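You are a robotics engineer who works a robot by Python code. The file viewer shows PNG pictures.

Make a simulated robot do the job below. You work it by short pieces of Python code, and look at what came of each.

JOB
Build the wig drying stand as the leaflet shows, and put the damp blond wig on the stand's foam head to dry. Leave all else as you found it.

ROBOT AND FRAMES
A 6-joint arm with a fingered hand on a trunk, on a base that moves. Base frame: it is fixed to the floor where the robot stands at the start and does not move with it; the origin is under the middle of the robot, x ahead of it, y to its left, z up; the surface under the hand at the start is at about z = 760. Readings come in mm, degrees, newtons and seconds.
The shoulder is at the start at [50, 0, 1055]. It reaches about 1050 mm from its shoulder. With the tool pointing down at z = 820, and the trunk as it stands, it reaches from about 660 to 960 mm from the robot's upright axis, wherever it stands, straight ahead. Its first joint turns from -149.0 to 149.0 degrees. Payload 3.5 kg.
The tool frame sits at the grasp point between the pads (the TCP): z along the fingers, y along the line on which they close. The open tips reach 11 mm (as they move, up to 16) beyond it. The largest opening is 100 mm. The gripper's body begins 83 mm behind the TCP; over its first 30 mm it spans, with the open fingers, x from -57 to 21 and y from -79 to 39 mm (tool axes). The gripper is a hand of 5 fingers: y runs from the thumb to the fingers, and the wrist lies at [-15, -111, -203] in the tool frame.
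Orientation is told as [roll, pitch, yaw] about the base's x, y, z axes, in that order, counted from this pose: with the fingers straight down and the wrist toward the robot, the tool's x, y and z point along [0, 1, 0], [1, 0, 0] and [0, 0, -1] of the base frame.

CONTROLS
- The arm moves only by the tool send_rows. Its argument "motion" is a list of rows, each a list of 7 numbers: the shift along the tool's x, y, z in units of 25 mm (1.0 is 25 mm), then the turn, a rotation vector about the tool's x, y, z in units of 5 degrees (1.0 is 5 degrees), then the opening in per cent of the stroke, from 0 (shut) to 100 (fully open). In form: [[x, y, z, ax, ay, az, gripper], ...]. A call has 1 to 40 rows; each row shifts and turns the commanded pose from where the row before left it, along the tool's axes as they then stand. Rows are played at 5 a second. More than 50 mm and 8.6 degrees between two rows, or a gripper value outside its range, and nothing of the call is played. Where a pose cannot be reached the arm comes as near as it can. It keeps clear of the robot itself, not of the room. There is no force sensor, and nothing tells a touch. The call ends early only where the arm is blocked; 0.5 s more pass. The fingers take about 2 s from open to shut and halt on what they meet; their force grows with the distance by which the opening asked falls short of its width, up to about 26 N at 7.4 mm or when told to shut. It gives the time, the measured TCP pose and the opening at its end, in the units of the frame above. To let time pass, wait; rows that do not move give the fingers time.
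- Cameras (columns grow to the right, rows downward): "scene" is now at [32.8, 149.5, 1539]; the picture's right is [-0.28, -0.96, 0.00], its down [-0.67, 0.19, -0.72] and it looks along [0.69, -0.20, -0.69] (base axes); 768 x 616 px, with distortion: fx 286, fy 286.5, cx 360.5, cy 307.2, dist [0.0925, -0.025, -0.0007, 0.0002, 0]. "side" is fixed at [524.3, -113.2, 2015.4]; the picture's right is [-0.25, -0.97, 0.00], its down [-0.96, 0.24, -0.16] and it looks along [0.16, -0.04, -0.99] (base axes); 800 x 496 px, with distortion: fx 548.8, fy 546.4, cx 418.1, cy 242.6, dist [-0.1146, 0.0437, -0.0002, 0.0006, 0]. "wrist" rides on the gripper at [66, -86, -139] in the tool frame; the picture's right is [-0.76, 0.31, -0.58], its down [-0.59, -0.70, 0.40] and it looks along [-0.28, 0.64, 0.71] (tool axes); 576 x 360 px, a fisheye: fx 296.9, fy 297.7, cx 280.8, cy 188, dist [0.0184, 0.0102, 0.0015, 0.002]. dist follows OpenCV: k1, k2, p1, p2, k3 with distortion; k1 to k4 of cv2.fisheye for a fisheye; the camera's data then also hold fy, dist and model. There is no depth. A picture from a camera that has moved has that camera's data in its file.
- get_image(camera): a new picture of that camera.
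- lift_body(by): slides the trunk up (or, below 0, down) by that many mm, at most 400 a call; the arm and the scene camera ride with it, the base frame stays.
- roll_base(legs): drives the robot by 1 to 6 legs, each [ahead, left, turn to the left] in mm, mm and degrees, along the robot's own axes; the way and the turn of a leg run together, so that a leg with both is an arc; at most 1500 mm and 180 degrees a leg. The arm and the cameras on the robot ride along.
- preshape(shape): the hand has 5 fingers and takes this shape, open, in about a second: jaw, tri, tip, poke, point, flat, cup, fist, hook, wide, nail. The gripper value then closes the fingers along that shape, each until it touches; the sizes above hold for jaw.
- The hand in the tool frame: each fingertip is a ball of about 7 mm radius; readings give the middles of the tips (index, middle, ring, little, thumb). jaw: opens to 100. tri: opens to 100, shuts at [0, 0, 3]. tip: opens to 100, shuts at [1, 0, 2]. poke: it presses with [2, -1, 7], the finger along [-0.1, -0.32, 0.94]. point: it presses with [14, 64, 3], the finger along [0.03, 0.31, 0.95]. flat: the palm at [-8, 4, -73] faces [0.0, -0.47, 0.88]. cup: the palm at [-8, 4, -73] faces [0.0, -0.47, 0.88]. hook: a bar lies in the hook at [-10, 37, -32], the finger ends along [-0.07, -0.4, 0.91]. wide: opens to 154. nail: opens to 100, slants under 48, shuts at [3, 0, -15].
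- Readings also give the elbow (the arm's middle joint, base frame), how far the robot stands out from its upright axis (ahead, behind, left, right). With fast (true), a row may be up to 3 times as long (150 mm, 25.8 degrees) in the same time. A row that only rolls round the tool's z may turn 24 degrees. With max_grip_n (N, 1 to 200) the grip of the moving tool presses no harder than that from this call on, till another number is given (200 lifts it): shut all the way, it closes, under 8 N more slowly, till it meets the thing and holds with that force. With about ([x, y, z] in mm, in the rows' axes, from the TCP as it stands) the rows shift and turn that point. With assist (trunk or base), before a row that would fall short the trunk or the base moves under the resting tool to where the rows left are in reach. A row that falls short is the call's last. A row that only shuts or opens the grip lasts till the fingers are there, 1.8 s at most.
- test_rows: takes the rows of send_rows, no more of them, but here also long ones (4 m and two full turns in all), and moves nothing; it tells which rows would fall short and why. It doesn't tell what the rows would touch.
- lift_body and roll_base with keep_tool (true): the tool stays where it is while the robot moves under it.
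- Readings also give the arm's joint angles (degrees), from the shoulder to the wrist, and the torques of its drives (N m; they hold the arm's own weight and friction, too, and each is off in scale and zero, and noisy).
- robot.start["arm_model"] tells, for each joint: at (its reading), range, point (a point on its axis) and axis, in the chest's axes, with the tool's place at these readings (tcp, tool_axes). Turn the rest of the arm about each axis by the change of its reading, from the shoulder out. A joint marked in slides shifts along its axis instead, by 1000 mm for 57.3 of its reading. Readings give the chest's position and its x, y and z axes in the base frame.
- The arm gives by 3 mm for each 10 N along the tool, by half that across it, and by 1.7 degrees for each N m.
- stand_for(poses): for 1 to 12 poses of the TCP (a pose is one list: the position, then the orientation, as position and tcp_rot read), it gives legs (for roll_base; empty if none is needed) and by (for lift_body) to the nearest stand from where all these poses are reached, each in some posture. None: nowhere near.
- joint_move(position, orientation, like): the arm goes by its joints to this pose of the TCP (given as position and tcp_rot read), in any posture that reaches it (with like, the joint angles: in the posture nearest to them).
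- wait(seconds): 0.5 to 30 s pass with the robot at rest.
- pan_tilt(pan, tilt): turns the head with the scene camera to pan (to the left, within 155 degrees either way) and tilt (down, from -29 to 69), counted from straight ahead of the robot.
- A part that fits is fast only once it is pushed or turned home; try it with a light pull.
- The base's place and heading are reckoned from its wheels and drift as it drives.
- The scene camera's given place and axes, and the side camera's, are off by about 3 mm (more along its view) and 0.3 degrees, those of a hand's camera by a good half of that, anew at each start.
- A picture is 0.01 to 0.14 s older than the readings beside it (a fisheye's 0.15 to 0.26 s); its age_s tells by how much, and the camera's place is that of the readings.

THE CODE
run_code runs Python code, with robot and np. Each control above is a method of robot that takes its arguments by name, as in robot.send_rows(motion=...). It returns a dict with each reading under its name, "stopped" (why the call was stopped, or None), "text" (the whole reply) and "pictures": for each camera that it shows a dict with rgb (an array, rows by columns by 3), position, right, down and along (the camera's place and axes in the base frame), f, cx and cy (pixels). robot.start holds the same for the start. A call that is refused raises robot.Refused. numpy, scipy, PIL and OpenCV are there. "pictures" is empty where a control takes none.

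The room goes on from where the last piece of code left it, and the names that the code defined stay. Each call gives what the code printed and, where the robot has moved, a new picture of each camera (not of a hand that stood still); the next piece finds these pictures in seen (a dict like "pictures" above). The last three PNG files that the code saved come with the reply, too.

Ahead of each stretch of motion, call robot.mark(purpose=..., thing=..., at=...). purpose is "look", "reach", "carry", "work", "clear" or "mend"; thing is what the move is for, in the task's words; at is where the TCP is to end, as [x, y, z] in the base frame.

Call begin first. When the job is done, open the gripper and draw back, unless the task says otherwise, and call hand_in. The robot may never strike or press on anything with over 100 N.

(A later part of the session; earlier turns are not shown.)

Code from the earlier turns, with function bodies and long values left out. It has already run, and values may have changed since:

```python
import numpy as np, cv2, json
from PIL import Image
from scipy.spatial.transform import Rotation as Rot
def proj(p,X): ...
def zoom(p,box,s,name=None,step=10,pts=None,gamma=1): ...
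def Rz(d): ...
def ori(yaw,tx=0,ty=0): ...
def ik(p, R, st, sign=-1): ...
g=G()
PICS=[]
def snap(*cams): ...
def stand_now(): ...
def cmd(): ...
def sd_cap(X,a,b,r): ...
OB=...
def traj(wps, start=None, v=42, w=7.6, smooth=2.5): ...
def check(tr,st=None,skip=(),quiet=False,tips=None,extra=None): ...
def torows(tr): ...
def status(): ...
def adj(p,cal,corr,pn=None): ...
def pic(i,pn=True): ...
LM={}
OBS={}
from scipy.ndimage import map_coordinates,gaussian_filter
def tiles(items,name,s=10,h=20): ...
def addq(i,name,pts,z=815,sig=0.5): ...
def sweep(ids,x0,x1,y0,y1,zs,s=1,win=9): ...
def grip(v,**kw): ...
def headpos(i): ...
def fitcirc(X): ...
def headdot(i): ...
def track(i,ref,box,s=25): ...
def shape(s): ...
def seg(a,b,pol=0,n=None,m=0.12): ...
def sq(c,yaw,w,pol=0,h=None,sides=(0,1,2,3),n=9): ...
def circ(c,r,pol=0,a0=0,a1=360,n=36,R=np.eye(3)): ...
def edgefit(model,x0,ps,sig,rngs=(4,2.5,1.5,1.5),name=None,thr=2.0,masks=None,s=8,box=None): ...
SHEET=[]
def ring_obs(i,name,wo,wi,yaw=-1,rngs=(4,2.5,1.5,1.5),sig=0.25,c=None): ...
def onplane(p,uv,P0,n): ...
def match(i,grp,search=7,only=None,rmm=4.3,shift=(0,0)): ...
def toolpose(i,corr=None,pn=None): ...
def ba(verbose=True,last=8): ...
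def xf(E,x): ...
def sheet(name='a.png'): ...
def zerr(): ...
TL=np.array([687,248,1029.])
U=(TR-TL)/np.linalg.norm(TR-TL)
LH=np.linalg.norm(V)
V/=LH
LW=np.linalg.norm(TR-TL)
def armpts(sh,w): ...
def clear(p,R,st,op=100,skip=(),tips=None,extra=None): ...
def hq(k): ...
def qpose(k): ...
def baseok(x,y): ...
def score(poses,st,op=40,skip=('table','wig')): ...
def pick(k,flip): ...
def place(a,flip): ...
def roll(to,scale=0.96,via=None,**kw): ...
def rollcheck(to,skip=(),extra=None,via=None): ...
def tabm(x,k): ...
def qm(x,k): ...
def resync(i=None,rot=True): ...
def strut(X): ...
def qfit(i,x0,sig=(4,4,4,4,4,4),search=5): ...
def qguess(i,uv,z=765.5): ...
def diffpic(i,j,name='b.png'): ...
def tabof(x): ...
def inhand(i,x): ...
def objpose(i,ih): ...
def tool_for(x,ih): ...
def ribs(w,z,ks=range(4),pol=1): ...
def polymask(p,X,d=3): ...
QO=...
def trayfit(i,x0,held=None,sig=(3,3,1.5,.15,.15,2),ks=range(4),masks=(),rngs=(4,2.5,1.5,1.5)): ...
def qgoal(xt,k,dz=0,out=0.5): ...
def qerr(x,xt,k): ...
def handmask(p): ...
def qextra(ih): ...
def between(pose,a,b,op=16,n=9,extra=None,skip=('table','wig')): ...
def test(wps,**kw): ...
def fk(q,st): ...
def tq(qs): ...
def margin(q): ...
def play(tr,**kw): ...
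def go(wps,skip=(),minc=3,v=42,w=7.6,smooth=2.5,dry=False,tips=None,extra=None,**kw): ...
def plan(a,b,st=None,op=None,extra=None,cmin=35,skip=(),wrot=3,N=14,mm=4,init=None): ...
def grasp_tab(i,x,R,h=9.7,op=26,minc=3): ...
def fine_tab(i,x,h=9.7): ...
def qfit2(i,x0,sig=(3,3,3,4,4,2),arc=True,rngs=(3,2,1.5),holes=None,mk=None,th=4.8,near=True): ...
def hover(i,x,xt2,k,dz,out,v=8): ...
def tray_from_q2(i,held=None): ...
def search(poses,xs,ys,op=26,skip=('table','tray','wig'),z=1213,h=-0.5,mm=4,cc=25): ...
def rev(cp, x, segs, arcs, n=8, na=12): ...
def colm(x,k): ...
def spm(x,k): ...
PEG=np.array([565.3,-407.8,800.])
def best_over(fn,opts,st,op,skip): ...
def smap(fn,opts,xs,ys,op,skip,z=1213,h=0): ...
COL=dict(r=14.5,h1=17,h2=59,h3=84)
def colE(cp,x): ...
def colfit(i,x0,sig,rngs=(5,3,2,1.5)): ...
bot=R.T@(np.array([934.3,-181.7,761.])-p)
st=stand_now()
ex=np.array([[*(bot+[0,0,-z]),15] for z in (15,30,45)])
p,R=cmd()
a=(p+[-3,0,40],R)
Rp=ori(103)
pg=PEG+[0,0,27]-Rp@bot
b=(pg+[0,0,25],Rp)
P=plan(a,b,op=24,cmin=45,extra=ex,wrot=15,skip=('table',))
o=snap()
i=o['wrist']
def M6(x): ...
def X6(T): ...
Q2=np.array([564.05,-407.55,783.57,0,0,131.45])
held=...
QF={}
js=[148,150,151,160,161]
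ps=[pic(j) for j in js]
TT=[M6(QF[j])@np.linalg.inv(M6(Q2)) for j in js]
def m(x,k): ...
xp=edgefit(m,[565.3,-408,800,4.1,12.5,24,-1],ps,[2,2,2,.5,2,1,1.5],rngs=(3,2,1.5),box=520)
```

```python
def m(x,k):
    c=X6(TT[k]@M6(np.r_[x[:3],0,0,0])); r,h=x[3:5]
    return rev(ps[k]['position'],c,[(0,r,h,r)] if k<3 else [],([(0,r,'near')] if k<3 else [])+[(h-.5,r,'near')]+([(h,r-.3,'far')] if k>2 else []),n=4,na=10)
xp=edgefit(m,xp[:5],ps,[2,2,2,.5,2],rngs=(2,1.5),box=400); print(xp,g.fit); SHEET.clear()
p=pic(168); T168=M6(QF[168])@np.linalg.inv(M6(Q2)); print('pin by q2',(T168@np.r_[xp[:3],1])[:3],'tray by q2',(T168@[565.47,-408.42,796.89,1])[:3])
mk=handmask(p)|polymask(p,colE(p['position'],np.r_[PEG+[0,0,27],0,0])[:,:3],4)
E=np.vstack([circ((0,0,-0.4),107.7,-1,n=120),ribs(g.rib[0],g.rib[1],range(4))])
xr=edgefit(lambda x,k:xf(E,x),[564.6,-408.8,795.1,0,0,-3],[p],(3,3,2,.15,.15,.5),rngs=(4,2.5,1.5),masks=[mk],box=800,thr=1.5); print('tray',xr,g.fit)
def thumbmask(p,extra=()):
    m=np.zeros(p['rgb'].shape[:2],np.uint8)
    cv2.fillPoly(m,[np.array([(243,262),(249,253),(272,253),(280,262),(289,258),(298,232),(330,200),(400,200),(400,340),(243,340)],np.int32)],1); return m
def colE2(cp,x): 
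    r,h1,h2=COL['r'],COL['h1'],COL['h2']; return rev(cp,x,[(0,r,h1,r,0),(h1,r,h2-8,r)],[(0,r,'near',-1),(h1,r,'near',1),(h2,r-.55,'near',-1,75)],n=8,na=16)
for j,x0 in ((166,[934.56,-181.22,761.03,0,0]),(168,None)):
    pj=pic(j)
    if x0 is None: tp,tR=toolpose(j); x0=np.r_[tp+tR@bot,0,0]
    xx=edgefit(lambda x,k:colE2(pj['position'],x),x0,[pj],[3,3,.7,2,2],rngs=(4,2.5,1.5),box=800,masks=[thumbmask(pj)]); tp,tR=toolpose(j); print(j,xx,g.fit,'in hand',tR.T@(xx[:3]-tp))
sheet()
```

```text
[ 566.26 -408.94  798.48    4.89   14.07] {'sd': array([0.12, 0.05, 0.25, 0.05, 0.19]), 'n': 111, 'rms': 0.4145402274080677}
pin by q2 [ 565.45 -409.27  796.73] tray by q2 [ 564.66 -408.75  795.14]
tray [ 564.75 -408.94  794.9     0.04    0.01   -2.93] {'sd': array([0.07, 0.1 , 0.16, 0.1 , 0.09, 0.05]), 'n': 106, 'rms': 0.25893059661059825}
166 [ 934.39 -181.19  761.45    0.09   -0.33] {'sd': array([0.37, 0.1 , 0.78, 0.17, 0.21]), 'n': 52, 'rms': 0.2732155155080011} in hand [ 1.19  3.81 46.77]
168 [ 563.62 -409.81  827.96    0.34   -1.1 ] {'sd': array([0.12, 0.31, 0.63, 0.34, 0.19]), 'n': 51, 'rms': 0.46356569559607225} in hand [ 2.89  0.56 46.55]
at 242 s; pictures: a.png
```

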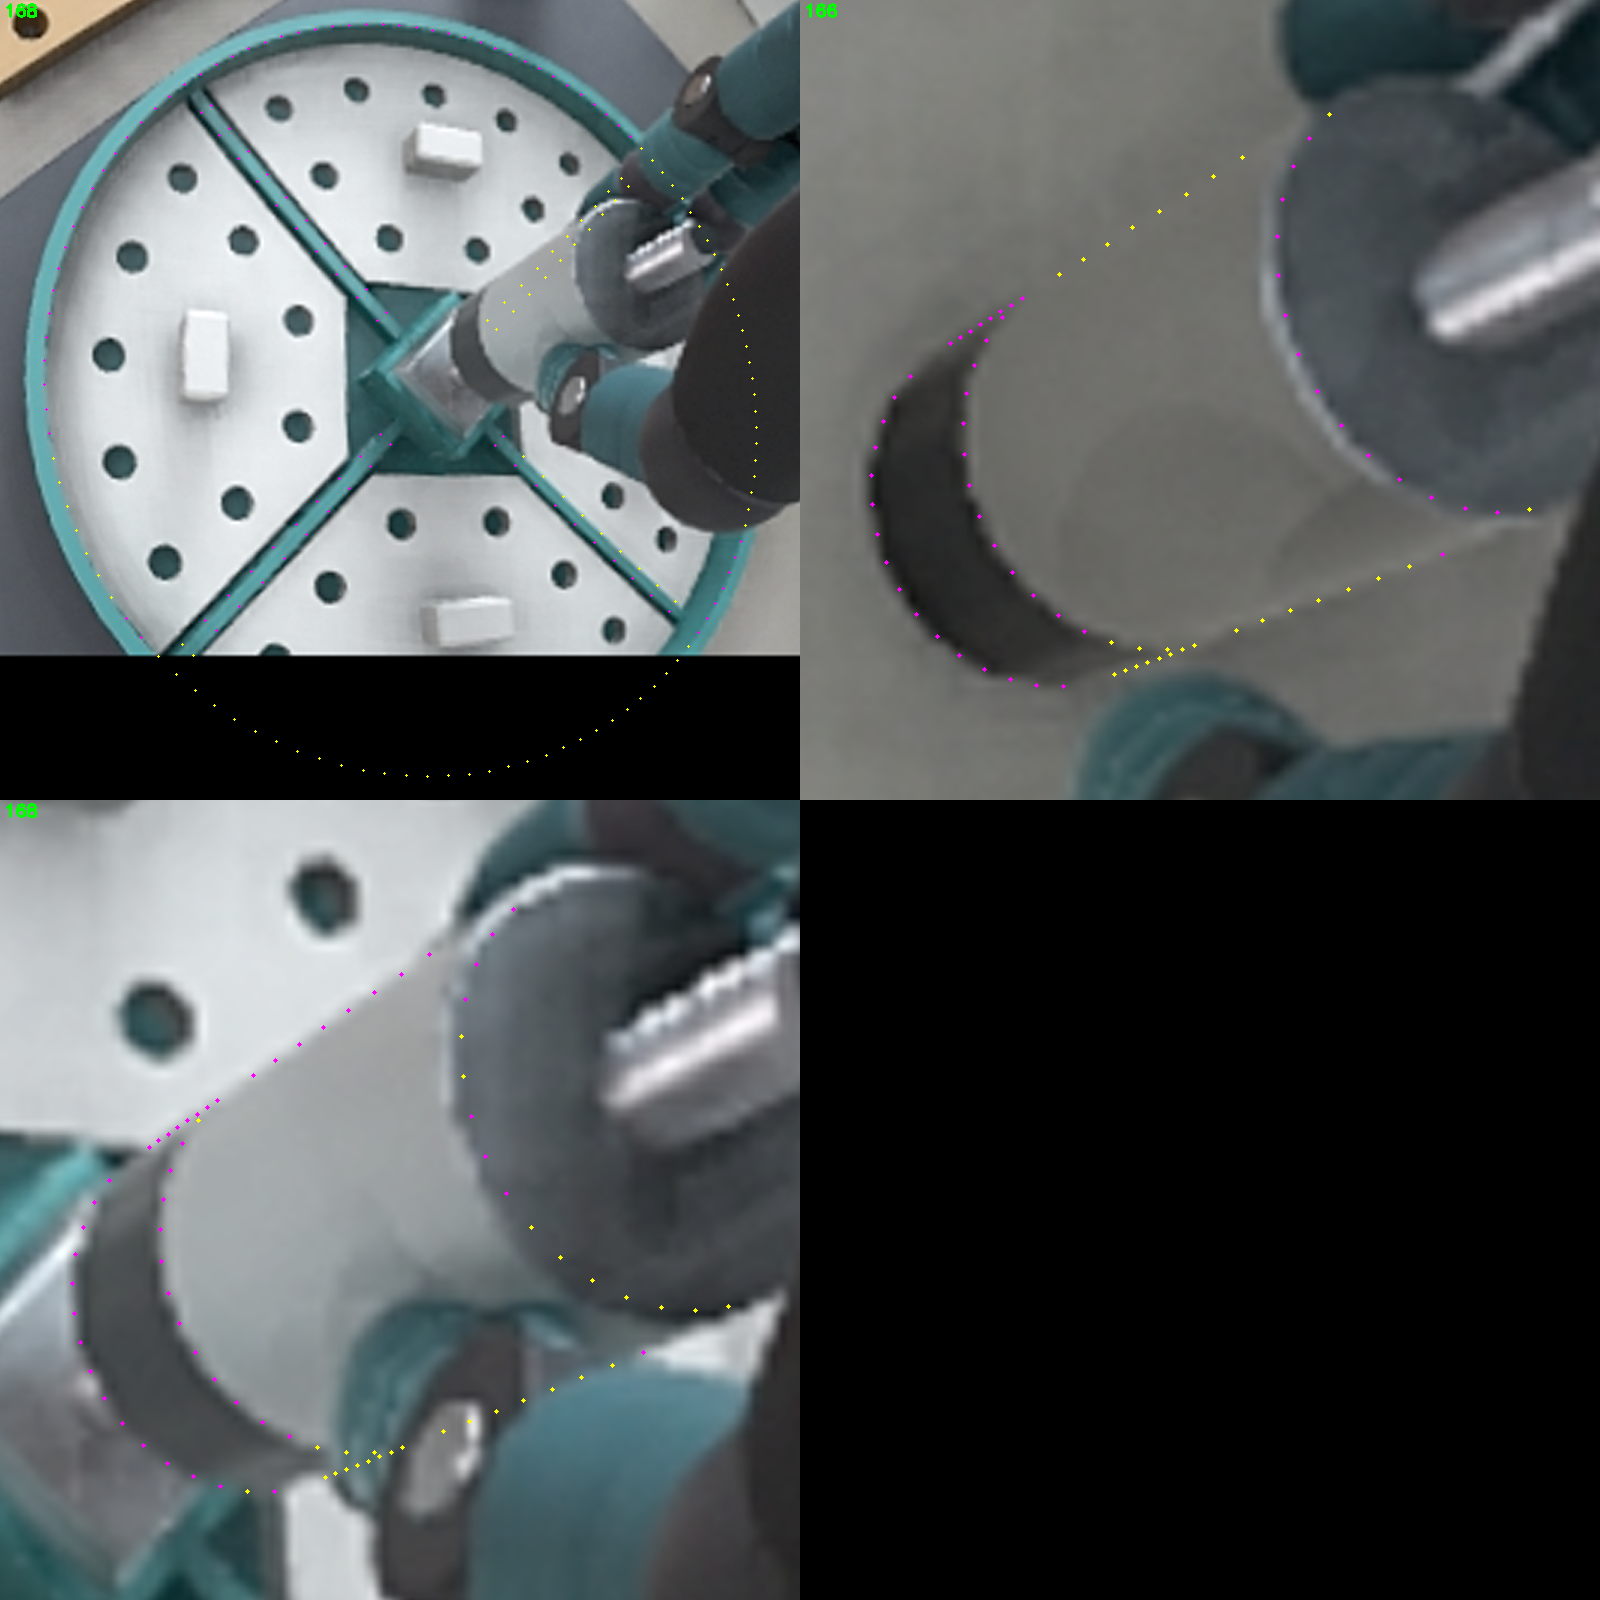

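```python
PINOFF=np.array([565.5-564.75,-409.4+408.94,796.6-794.9])
ETR=np.vstack([circ((0,0,-0.4),107.7,-1,n=120),ribs(g.rib[0],g.rib[1],range(4))])
def trayref(i,x0,mk):
    x=edgefit(lambda x,k:xf(ETR,x),x0,[pic(i)],(3,3,2,.15,.15,.5),rngs=(5,3,2,1.5),masks=[mk],box=800,thr=1.5); print('tray',x,'n',g.fit['n'],'rms %.2f'%g.fit['rms']); return x
def colE2(cp,x): 
    r,h1,h2=COL['r'],COL['h1'],COL['h2']; return rev(cp,x,[(0,r,h1,r,0),(h1,r,h2-8,r)],[(0,r,'near',-1),(h1,r,'near',1),(h2-.3,r-.2,'near',-1,75)],n=8,na=16)
def colmeas(i,xr,ihp):
    pj=pic(i); tp,tR=toolpose(i); x0=np.r_[tp+tR@ihp,0,0]
    x=edgefit(lambda x,k:colE2(pj['position'],x),x0,[pj],[3,3,.5,2,2],rngs=(4,2.5,1.5),box=800,masks=[thumbmask(pj)],thr=1.5); print('col',x,'n',g.fit['n'],'rms %.2f'%g.fit['rms'],'in hand',tR.T@(x[:3]-tp))
    xr=trayref(i,xr,handmask(pj)|polymask(pj,colE(pj['position'],x)[:,:3],4)); d=x[:3]-xr[:3]-PINOFF; print('foot from pin base',d); return x,xr,d,tR.T@(x[:3]-tp)
x,xr,d,ihp=colmeas(168,xr,[2,1.5,46.7]); SHEET.clear()
resync(168); p,R=cmd(); pt=p-d+[0,0,17.5]
go([(pt+[0,0,6],None,0,5),(pt,None,0,5)],skip=('tray',),smooth=1.5)
i=snap('wrist')['wrist']; x,xr,d,ihp=colmeas(i,xr,ihp); sheet()
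```

```text
col [ 563.62 -409.6   827.94    1.09   -0.94] n 57 rms 0.32 in hand [ 2.84  0.77 46.57]
tray [ 564.75 -408.94  794.89    0.06    0.02   -2.93] n 106 rms 0.26
foot from pin base [-1.88 -0.2  31.35]
rows 5 margin 14.8 jump 0 qmin [  27.   74.    0.    3.   28.  -99. -132.] qmax [  27.   75.    0.    3.   28.  -98. -131.] {}
t 243.2 at [ 568.6 -410.2  862.3] err [ 0.1 -0.7  1.6] rerr [ 0. -0. -0.] w 17.2 tq [-0.17, 13.85, 2.28, -8.7, 0.77, -0.72, -0.1] chest z 1213.9
pics {'wrist': 171}
col [ 566.17 -409.22  815.84    1.08   -0.61] n 52 rms 0.56 in hand [ 2.11  1.53 46.47]
tray [ 564.7  -408.03  794.66    0.1    -0.03   -2.95] n 109 rms 0.29
foot from pin base [ 0.72 -0.73 19.47]
at 243 s; pictures: scene, wrist, side, a.png
```

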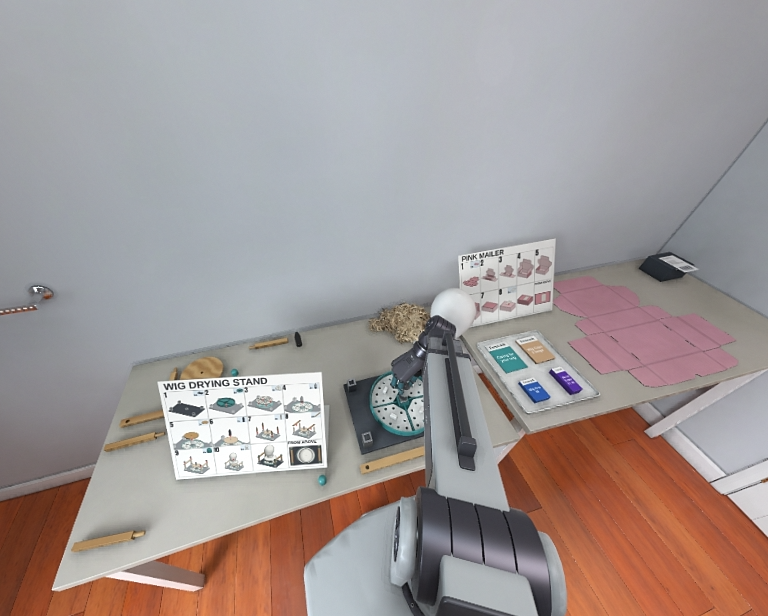

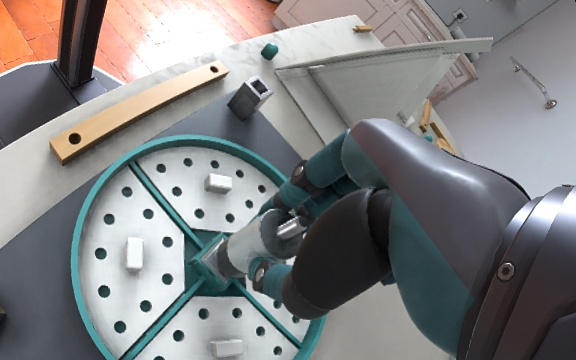

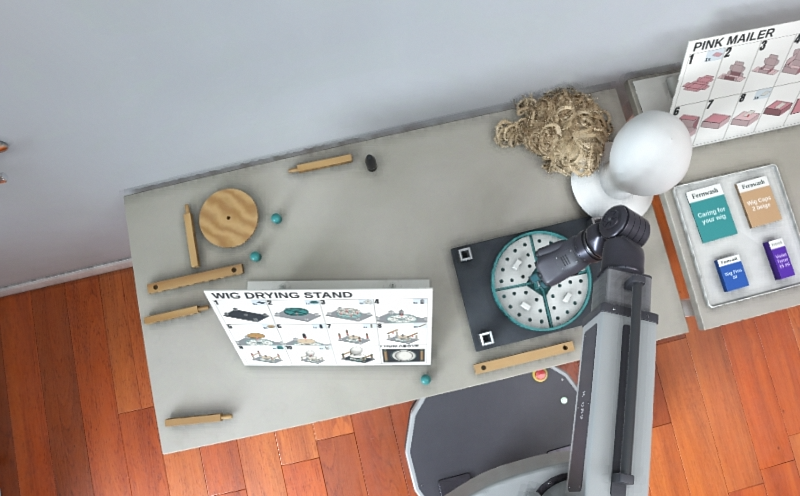

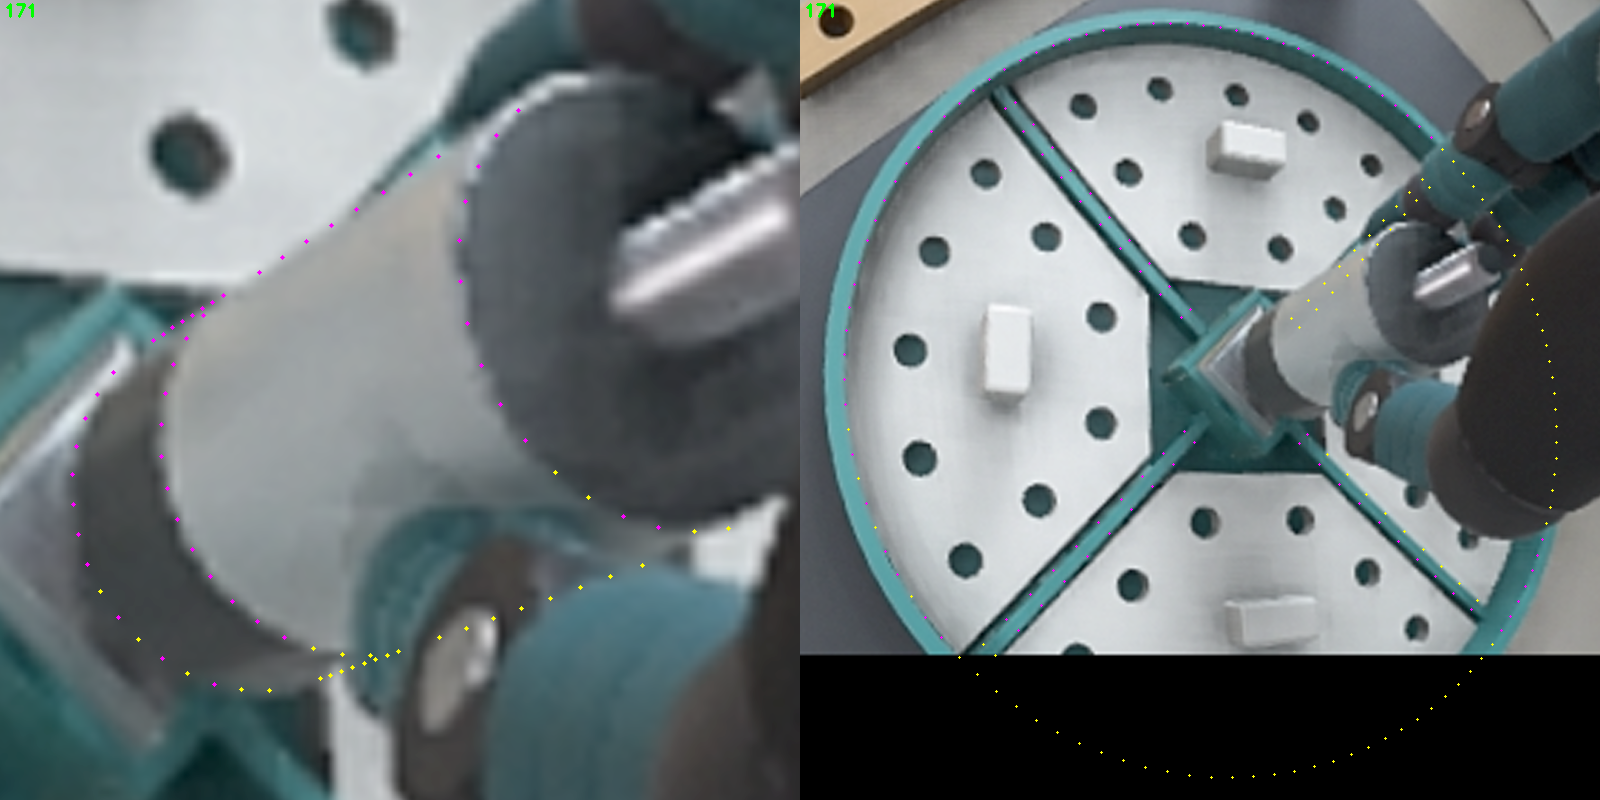

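```python
p,R=cmd(); pt=p-d*[.8,.8,1]+[0,0,9]
robot.mark(purpose='work',thing='metal column',at=[float(v) for v in pt-[0,0,9]])
go([(pt+[0,0,7],None,0,3),(pt,None,0,3)],skip=('tray',),smooth=1)
i=snap('wrist')['wrist']; x,xr,d,ihp=colmeas(i,xr,ihp); sheet()
```

```text
rows 5 margin 16.3 jump 0 qmin [  27.   72.    0.    3.   28.  -98. -132.] qmax [  27.   73.    0.    3.   28.  -97. -132.] {}
t 244.4 at [ 568.  -408.8  854. ] err [0.1 0.1 3.8] rerr [-0.  -0.  -0.1] w 17.1 tq [-0.82, 11.64, 2.39, -8.02, 0.36, -0.39, -0.1] chest z 1214.0
pics {'wrist': 172}
col [ 564.58 -408.78  807.46    0.28    0.76] n 57 rms 0.49 in hand [ 3.3   0.8  46.54]
tray [ 564.95 -407.76  795.88    0.04    0.03   -3.  ] n 107 rms 0.32
foot from pin base [-1.12 -0.56  9.89]
at 244 s; pictures: scene, wrist, side, a.png
```

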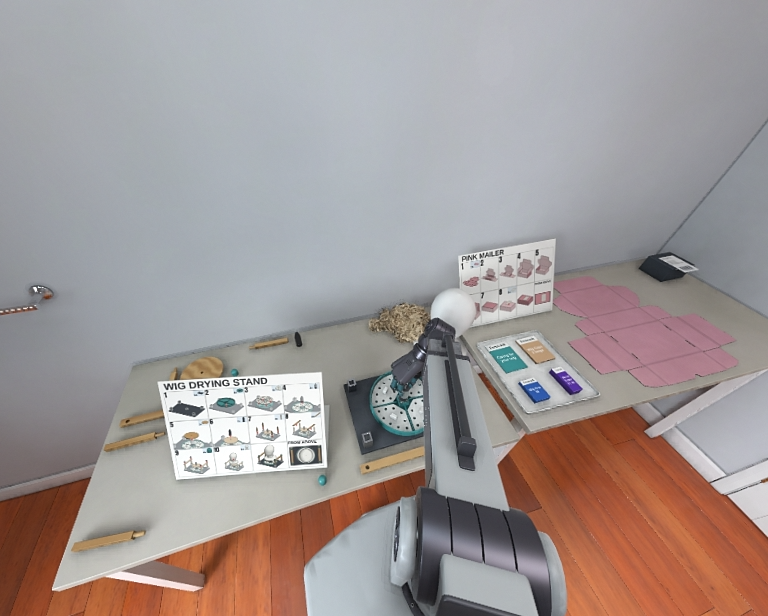

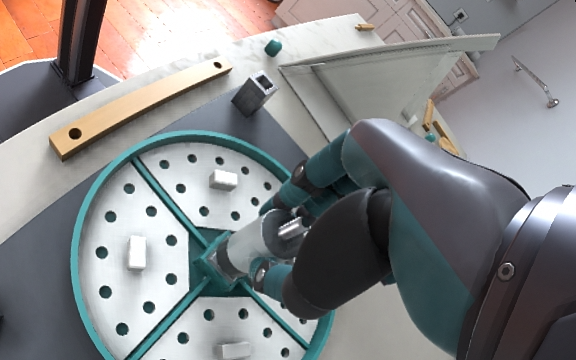

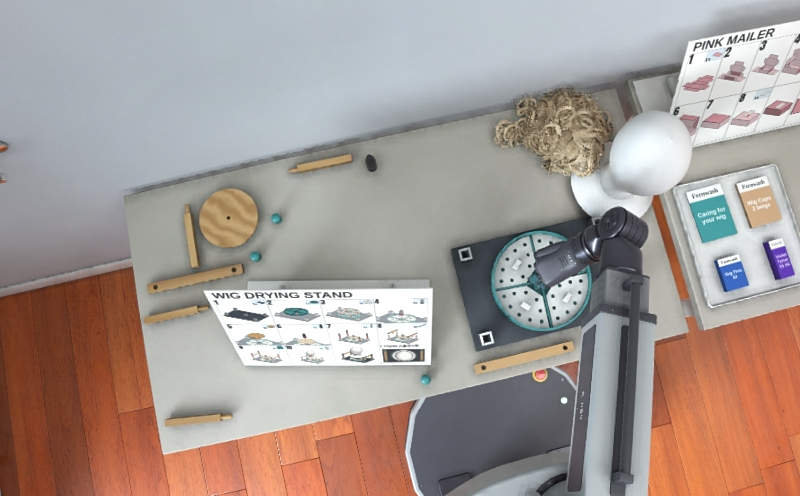

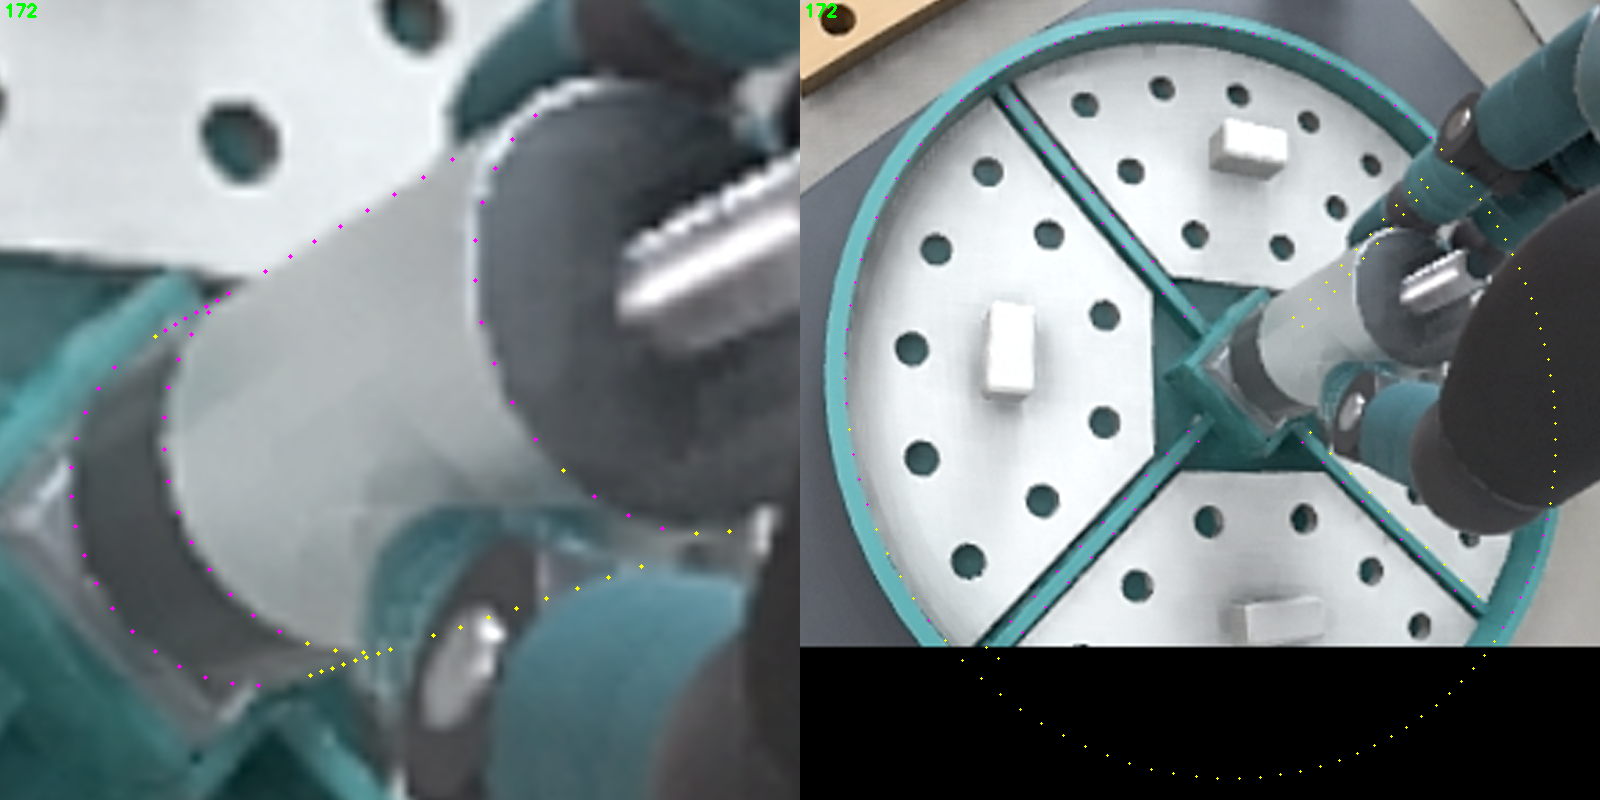

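```python
p,R=cmd(); go([(p+[0,0,-6],None,0,3)],skip=('tray',),smooth=1)
i=snap('wrist')['wrist']; x,xr,d,ihp=colmeas(i,xr,ihp); sheet()
```

```text
rows 3 margin 17.3 jump 0 qmin [  27.   72.    0.    3.   28.  -97. -133.] qmax [  27.   72.    0.    3.   28.  -97. -132.] {}
t 245.4 at [ 566.7 -408.5  852.7] err [-1.2  0.3  8.5] rerr [ 0.12 -0.08 -0.1 ] w 17.7 tq [0.5, 4.13, 2.37, -6.29, -1.46, 0.36, -0.14] chest z 1212.5
pics {'wrist': 173}
col [ 565.43 -408.14  806.32    0.09    0.97] n 57 rms 0.37 in hand [ 1.19  0.66 46.38]
tray [ 565.72 -407.98  796.24    0.02   -0.07   -2.98] n 109 rms 0.35
foot from pin base [-1.03  0.29  8.38]
at 245 s; pictures: scene, wrist, side, a.png
```

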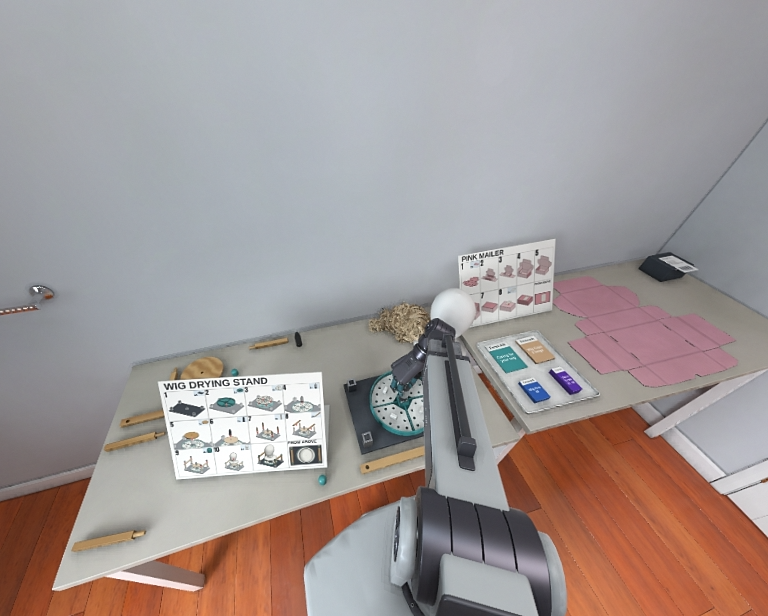

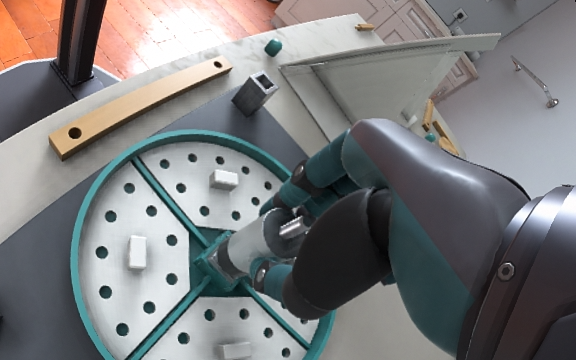

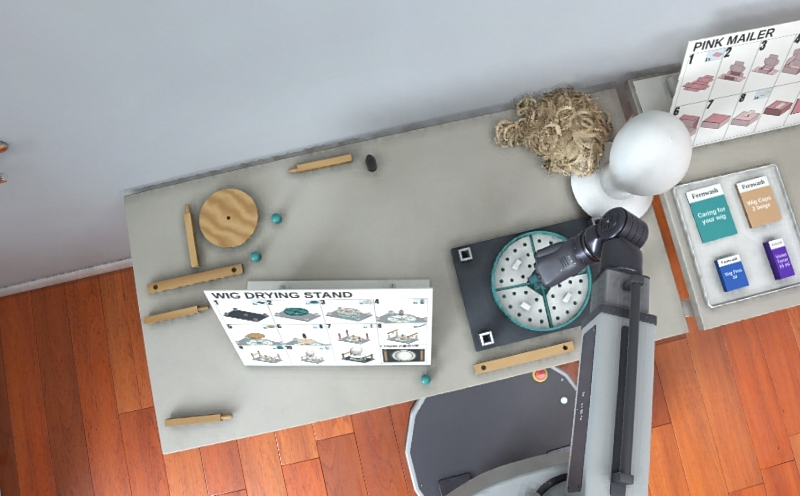

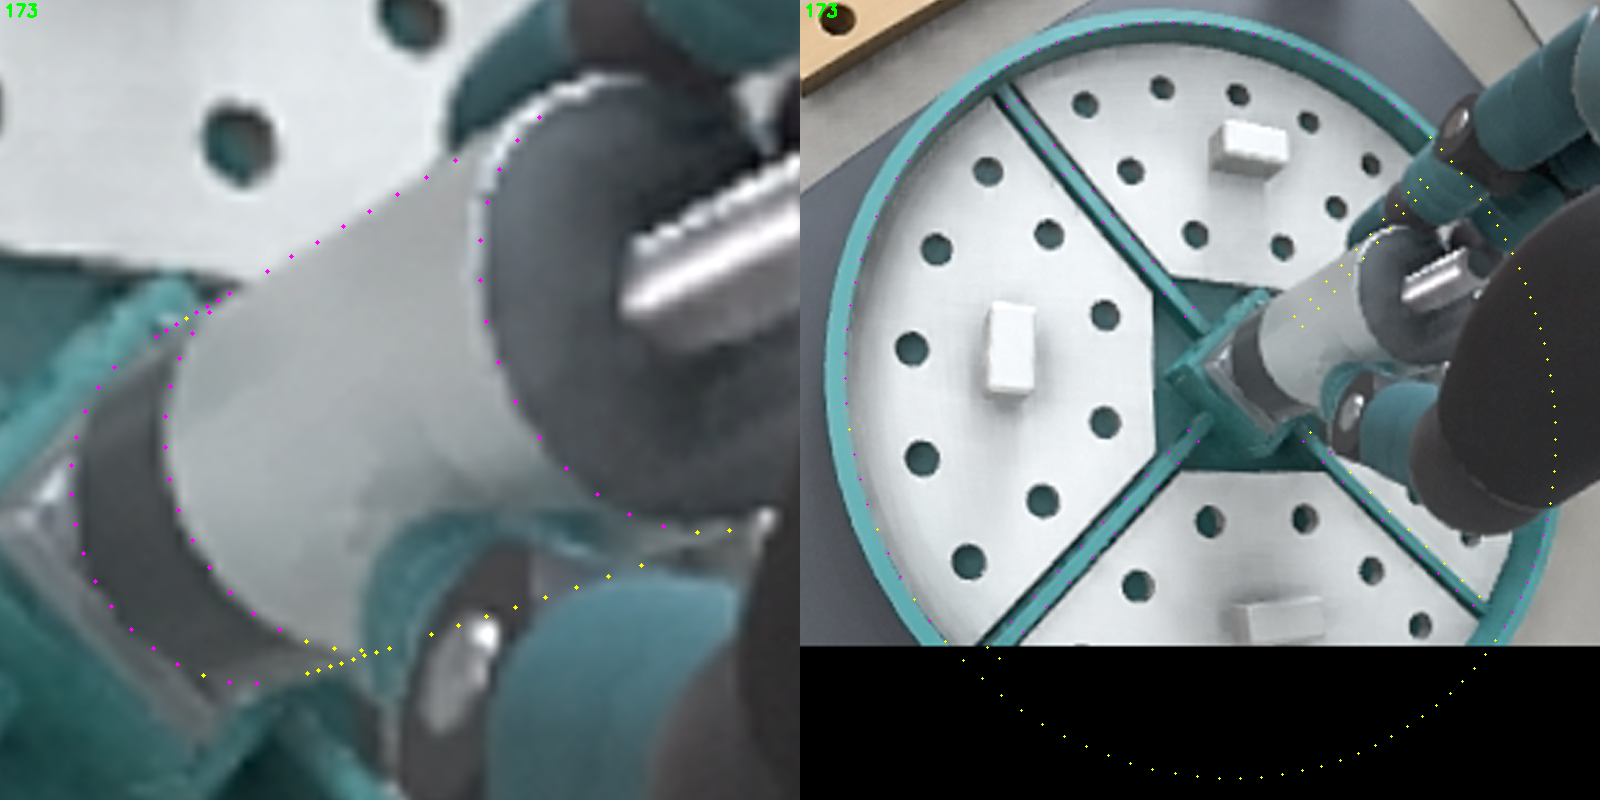

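```python
def leafview(j,u0,u1,v0,v1,s):
    us=np.arange(u0,u1,1/s); vs=np.arange(v0,v1,1/s); UU,VV=np.meshgrid(us,vs); X=TL+UU.reshape(-1,1)*U+VV.reshape(-1,1)*V
    uv=proj(pic(j),X).reshape(UU.shape+(2,)).astype(np.float32); return cv2.remap(PICS[j]['rgb'],uv[...,0],uv[...,1],cv2.INTER_CUBIC).astype(float)
c=TL+U*LW*.8+V*LH*.3; res=[]
for j,q in enumerate(PICS) if isinstance(PICS,list) else PICS.items():
    p=pic(j); d=c-p['position']; 
    if d@p['along']<=0: continue
    u=proj(p,c); H,W=p['rgb'].shape[:2]
    if 0<u[0]<W and 0<u[1]<H:
        a=proj(p,c+U*10)-u; b=proj(p,c+V*10)-u; res.append((round(float(a[0]*b[1]-a[1]*b[0]),1),j,p['cam']))
print(sorted(res,reverse=True)[:14],LW,LH)
```

```text
[(34.7, 3, 'wrist'), (14.7, 126, 'scene'), (14.7, 120, 'scene'), (14.7, 115, 'scene'), (14.7, 102, 'scene'), (13.9, 169, 'side'), (13.9, 163, 'side'), (13.9, 159, 'side'), (13.9, 153, 'side'), (13.9, 149, 'side'), (13.9, 141, 'side'), (13.9, 137, 'side'), (13.9, 135, 'side'), (13.9, 132, 'side')] 415.54542471311123 303.2257377230661
at 245 s; pictures: none, as the robot has not moved
```

```python
im=leafview(3,0,LW,30,LH,3.6); Image.fromarray(np.clip(im,0,255).astype(np.uint8)).save('a.png')
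js=[j for j in (169,163,159,153,149,141,137,135,132,130,125) ]
im=np.median([leafview(j,LW*.5,LW,30,LH*.7,7) for j in js],axis=0); im=im+1.2*(im-gaussian_filter(im,(9,9,0))); Image.fromarray(np.clip(im,0,255).astype(np.uint8)).save('b.png')
```

```text
at 245 s; pictures: a.png, b.png
```

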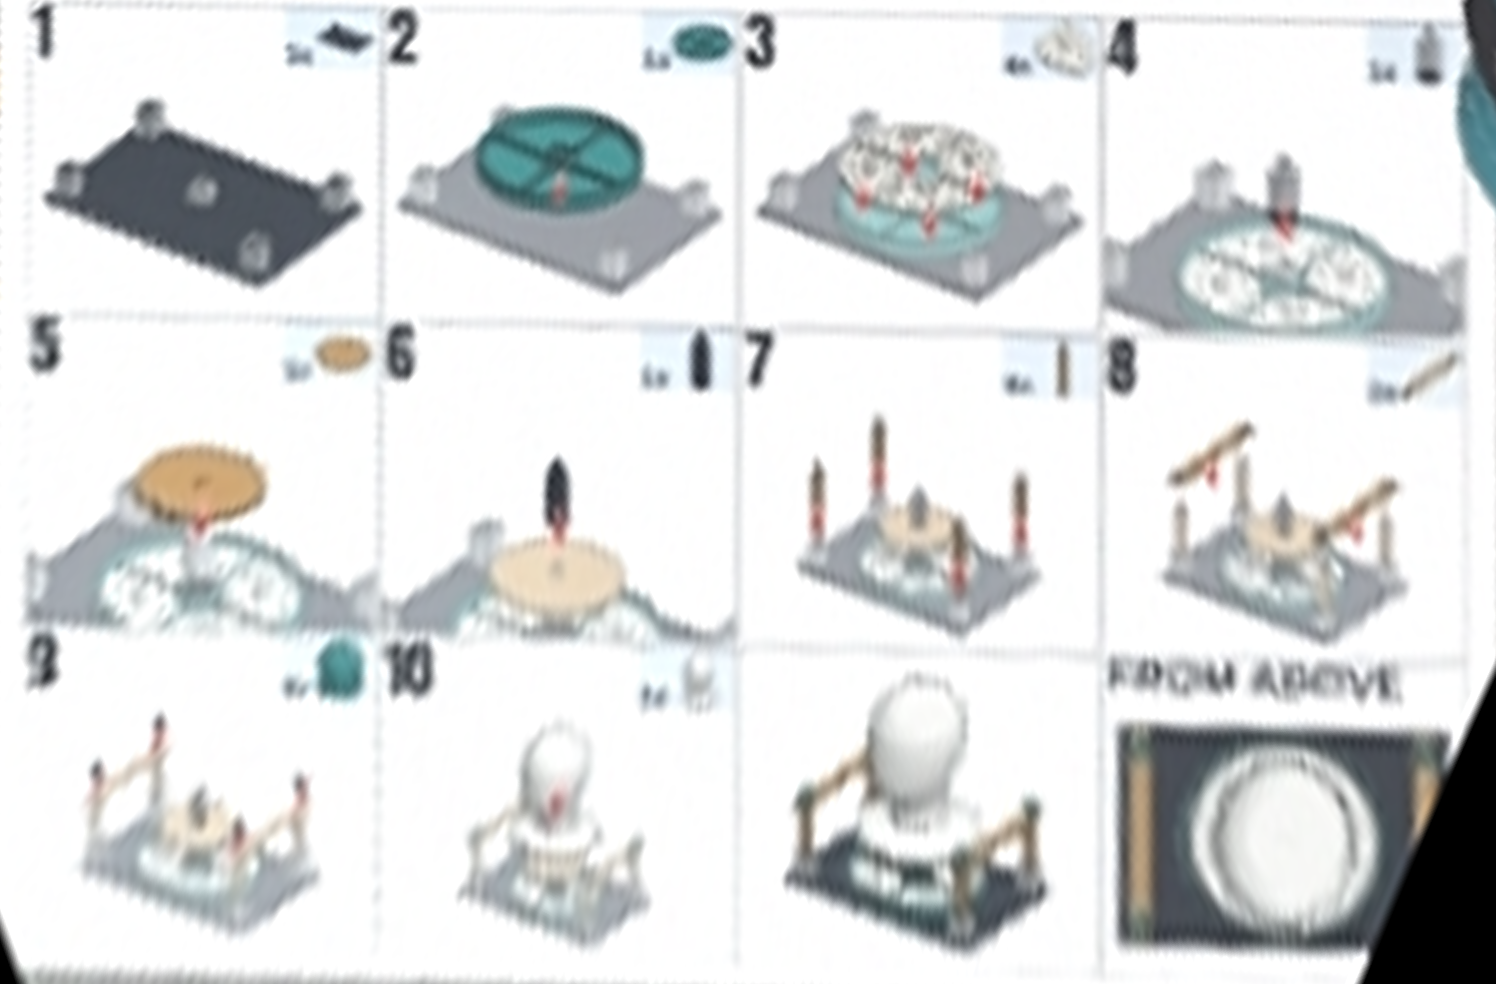

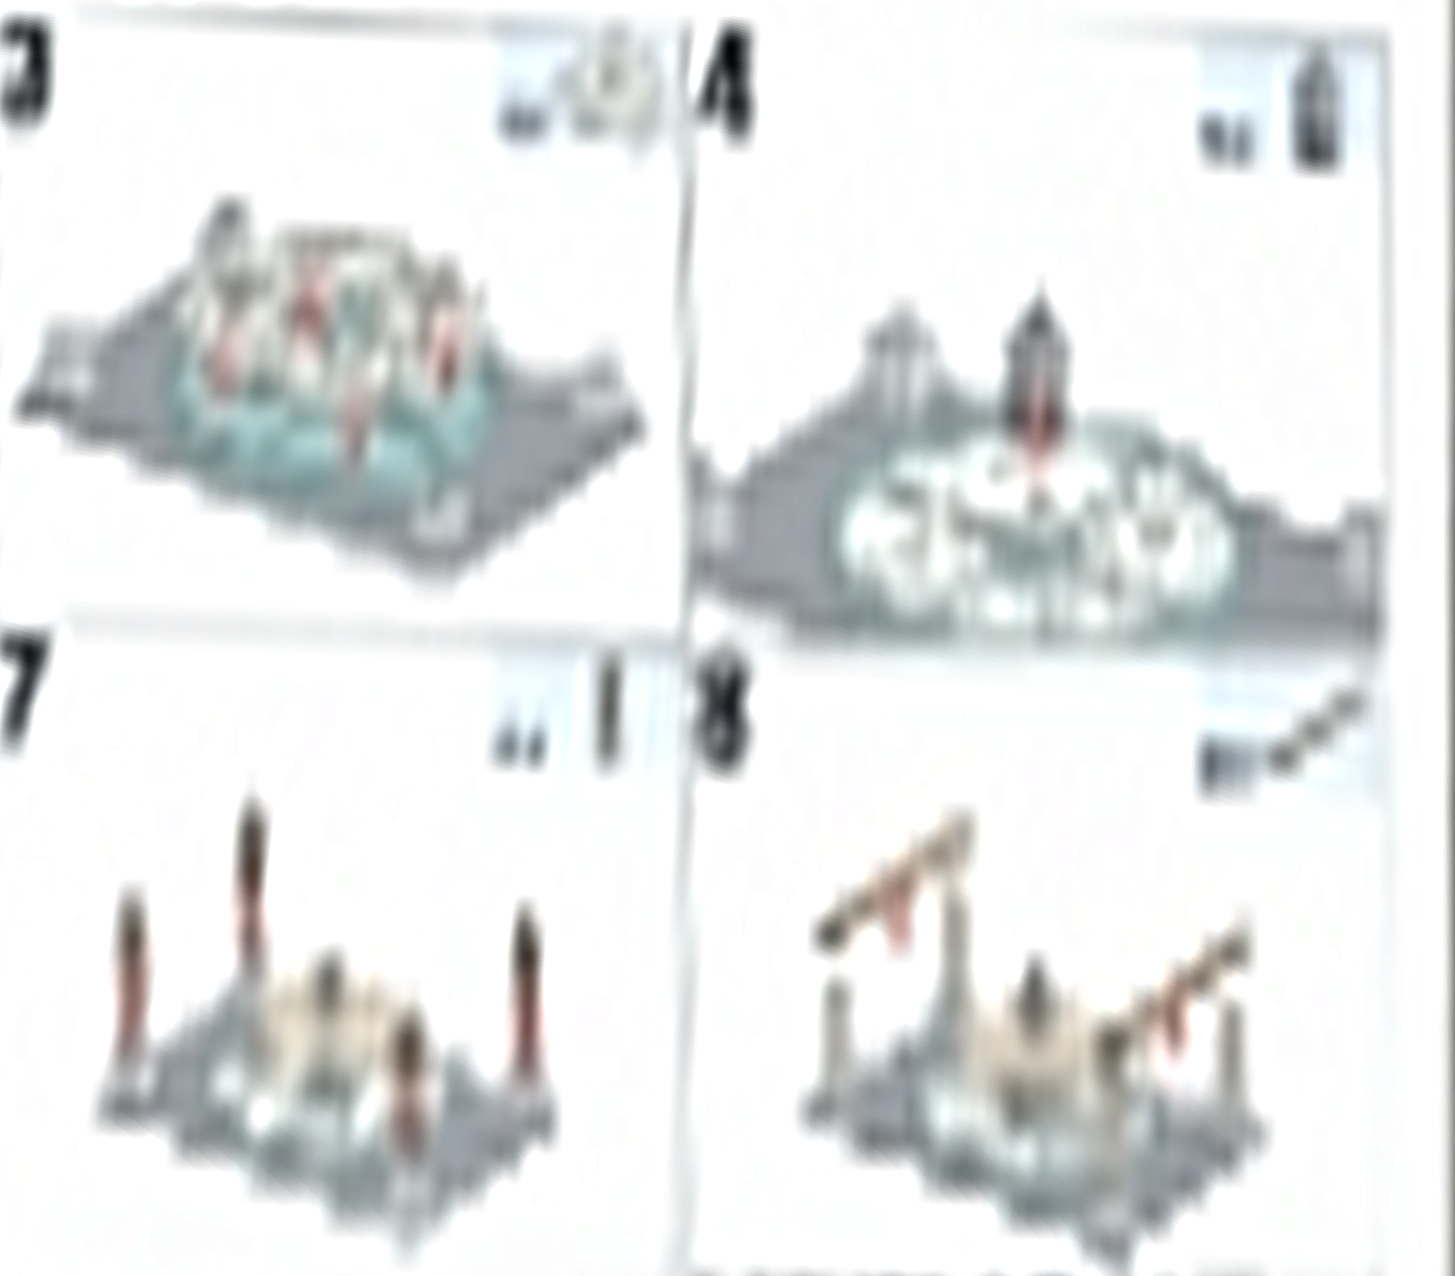

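```python
def twist(ang,dz=0,axis=None,w=6,**kw):
    p,R=cmd(); a=p+R@np.r_[(ihp if axis is None else axis)[:2],0]; n=max(1,int(abs(ang)/5))
    return go([(a+Rz(ang*s)@(p-a)+[0,0,dz*s],Rz(ang*s)@R,None) for s in np.linspace(0,1,n+1)[1:]],skip=('tray',),w=w,smooth=1,**kw)
twist(-22)
i=snap('wrist')['wrist']; x,xr,d,ihp=colmeas(i,xr,ihp); sheet()
```

```text
rows 5 margin 7.6 jump 4 qmin [  27.   71.    0.    1.   29.  -96. -131.] qmax [  30.   72.    0.    3.   34.  -87. -118.] {}
t 246.7 at [ 567.1 -408.7  852.3] err [-0.5  0.6  8.1] rerr [0.02 0.1  0.6 ] w 19.7 tq [0.01, 5.1, 2.27, -3.98, -0.91, 0.64, -0.22] chest z 1212.3
pics {'wrist': 174}
col [ 564.35 -409.17  807.41    0.13    1.24] n 57 rms 0.60 in hand [ 2.54 -0.78 44.9 ]
tray [ 564.7  -409.08  797.58    0.02    0.18   -5.51] n 101 rms 0.19
foot from pin base [-1.1   0.37  8.13]
at 247 s; pictures: scene, wrist, side, a.png
```

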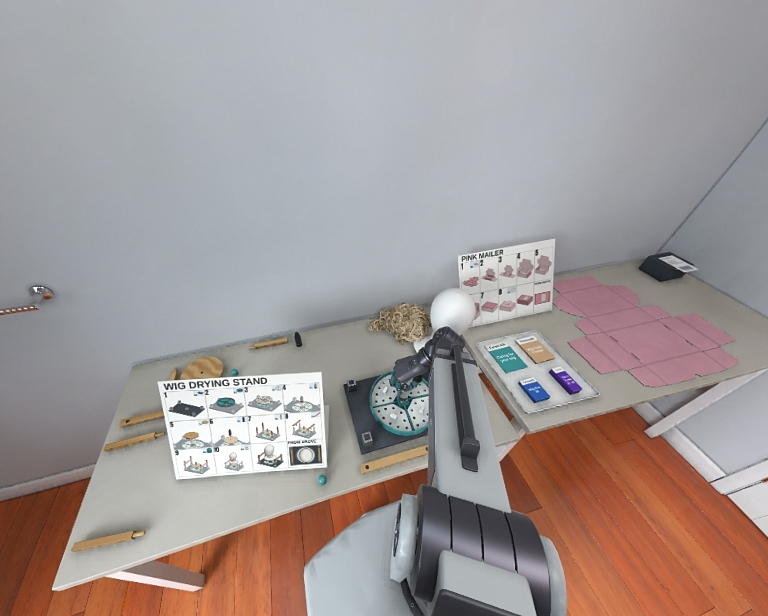

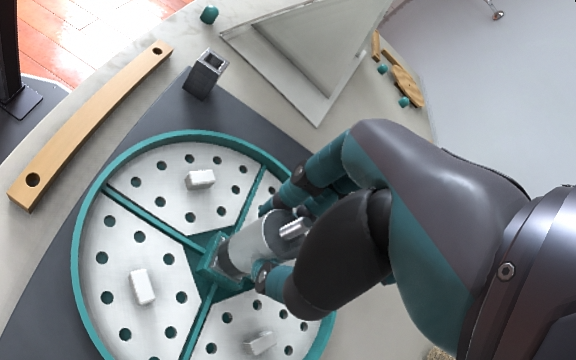

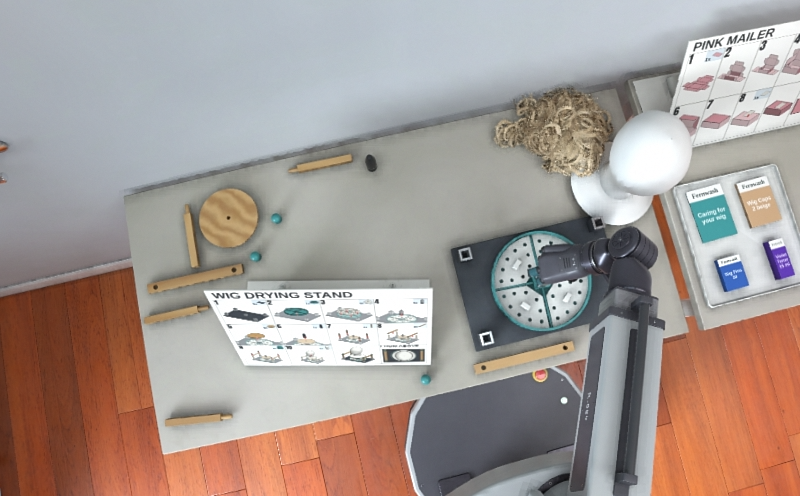

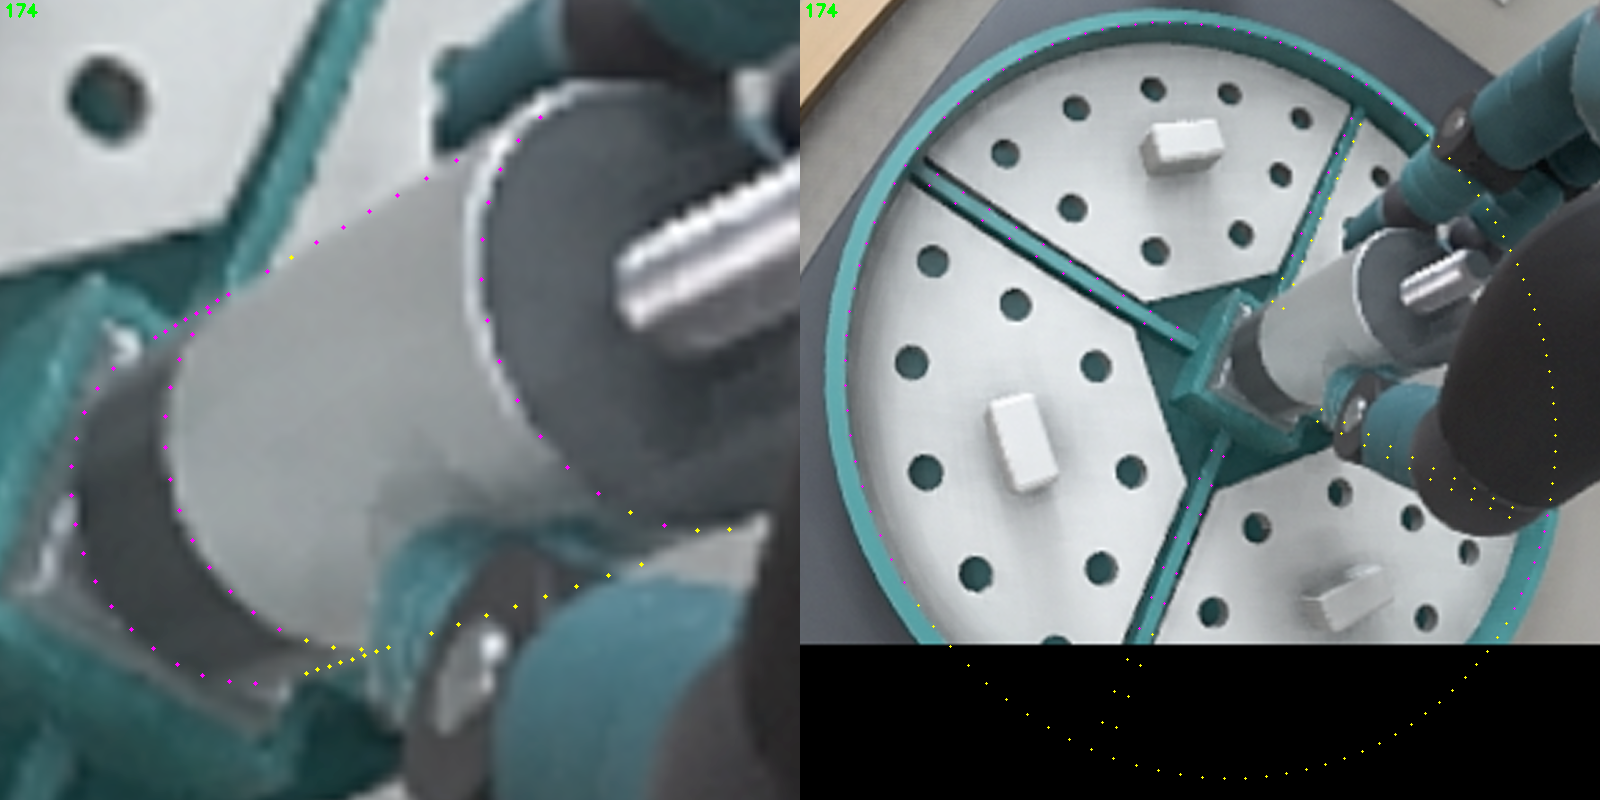

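```python
o=snap(); i=o['wrist']; x,xr,d,ihp=colmeas(i,xr,ihp); SHEET.clear()
for n in ('FL',): ring_obs(i,n,26.5,17,rngs=(6,3,2)); OBS.pop((i,n))
SHEET.clear(); print(LM['FL'])
ims=[zoom(pic(j),(440,205,640,355),4,None,20) for j in (169,o['side'])]; dd=np.clip(np.abs(ims[0].astype(int)-ims[1])*3,0,255).astype(np.uint8)
ims2=zoom(pic(o['scene']),(355,360,455,435),8,None,20)
Image.fromarray(np.vstack([np.hstack(ims),np.hstack([dd,ims2])])).save('a.png')
```

```text
pics {'wrist': 175, 'side': 176, 'scene': 177}
col [ 564.09 -409.58  808.45    0.26    1.04] n 58 rms 0.56 in hand [ 2.73 -1.22 43.86]
tray [ 564.71 -409.12  797.6     0.02    0.23   -5.52] n 100 rms 0.18
foot from pin base [-1.37  0.    9.15]
FL 175 [ 478.77 -247.11   -2.56   25.68   16.23] n 71 rms 0.60
[ 472.97 -251.59  815.9 ]
at 247 s; pictures: a.png
```

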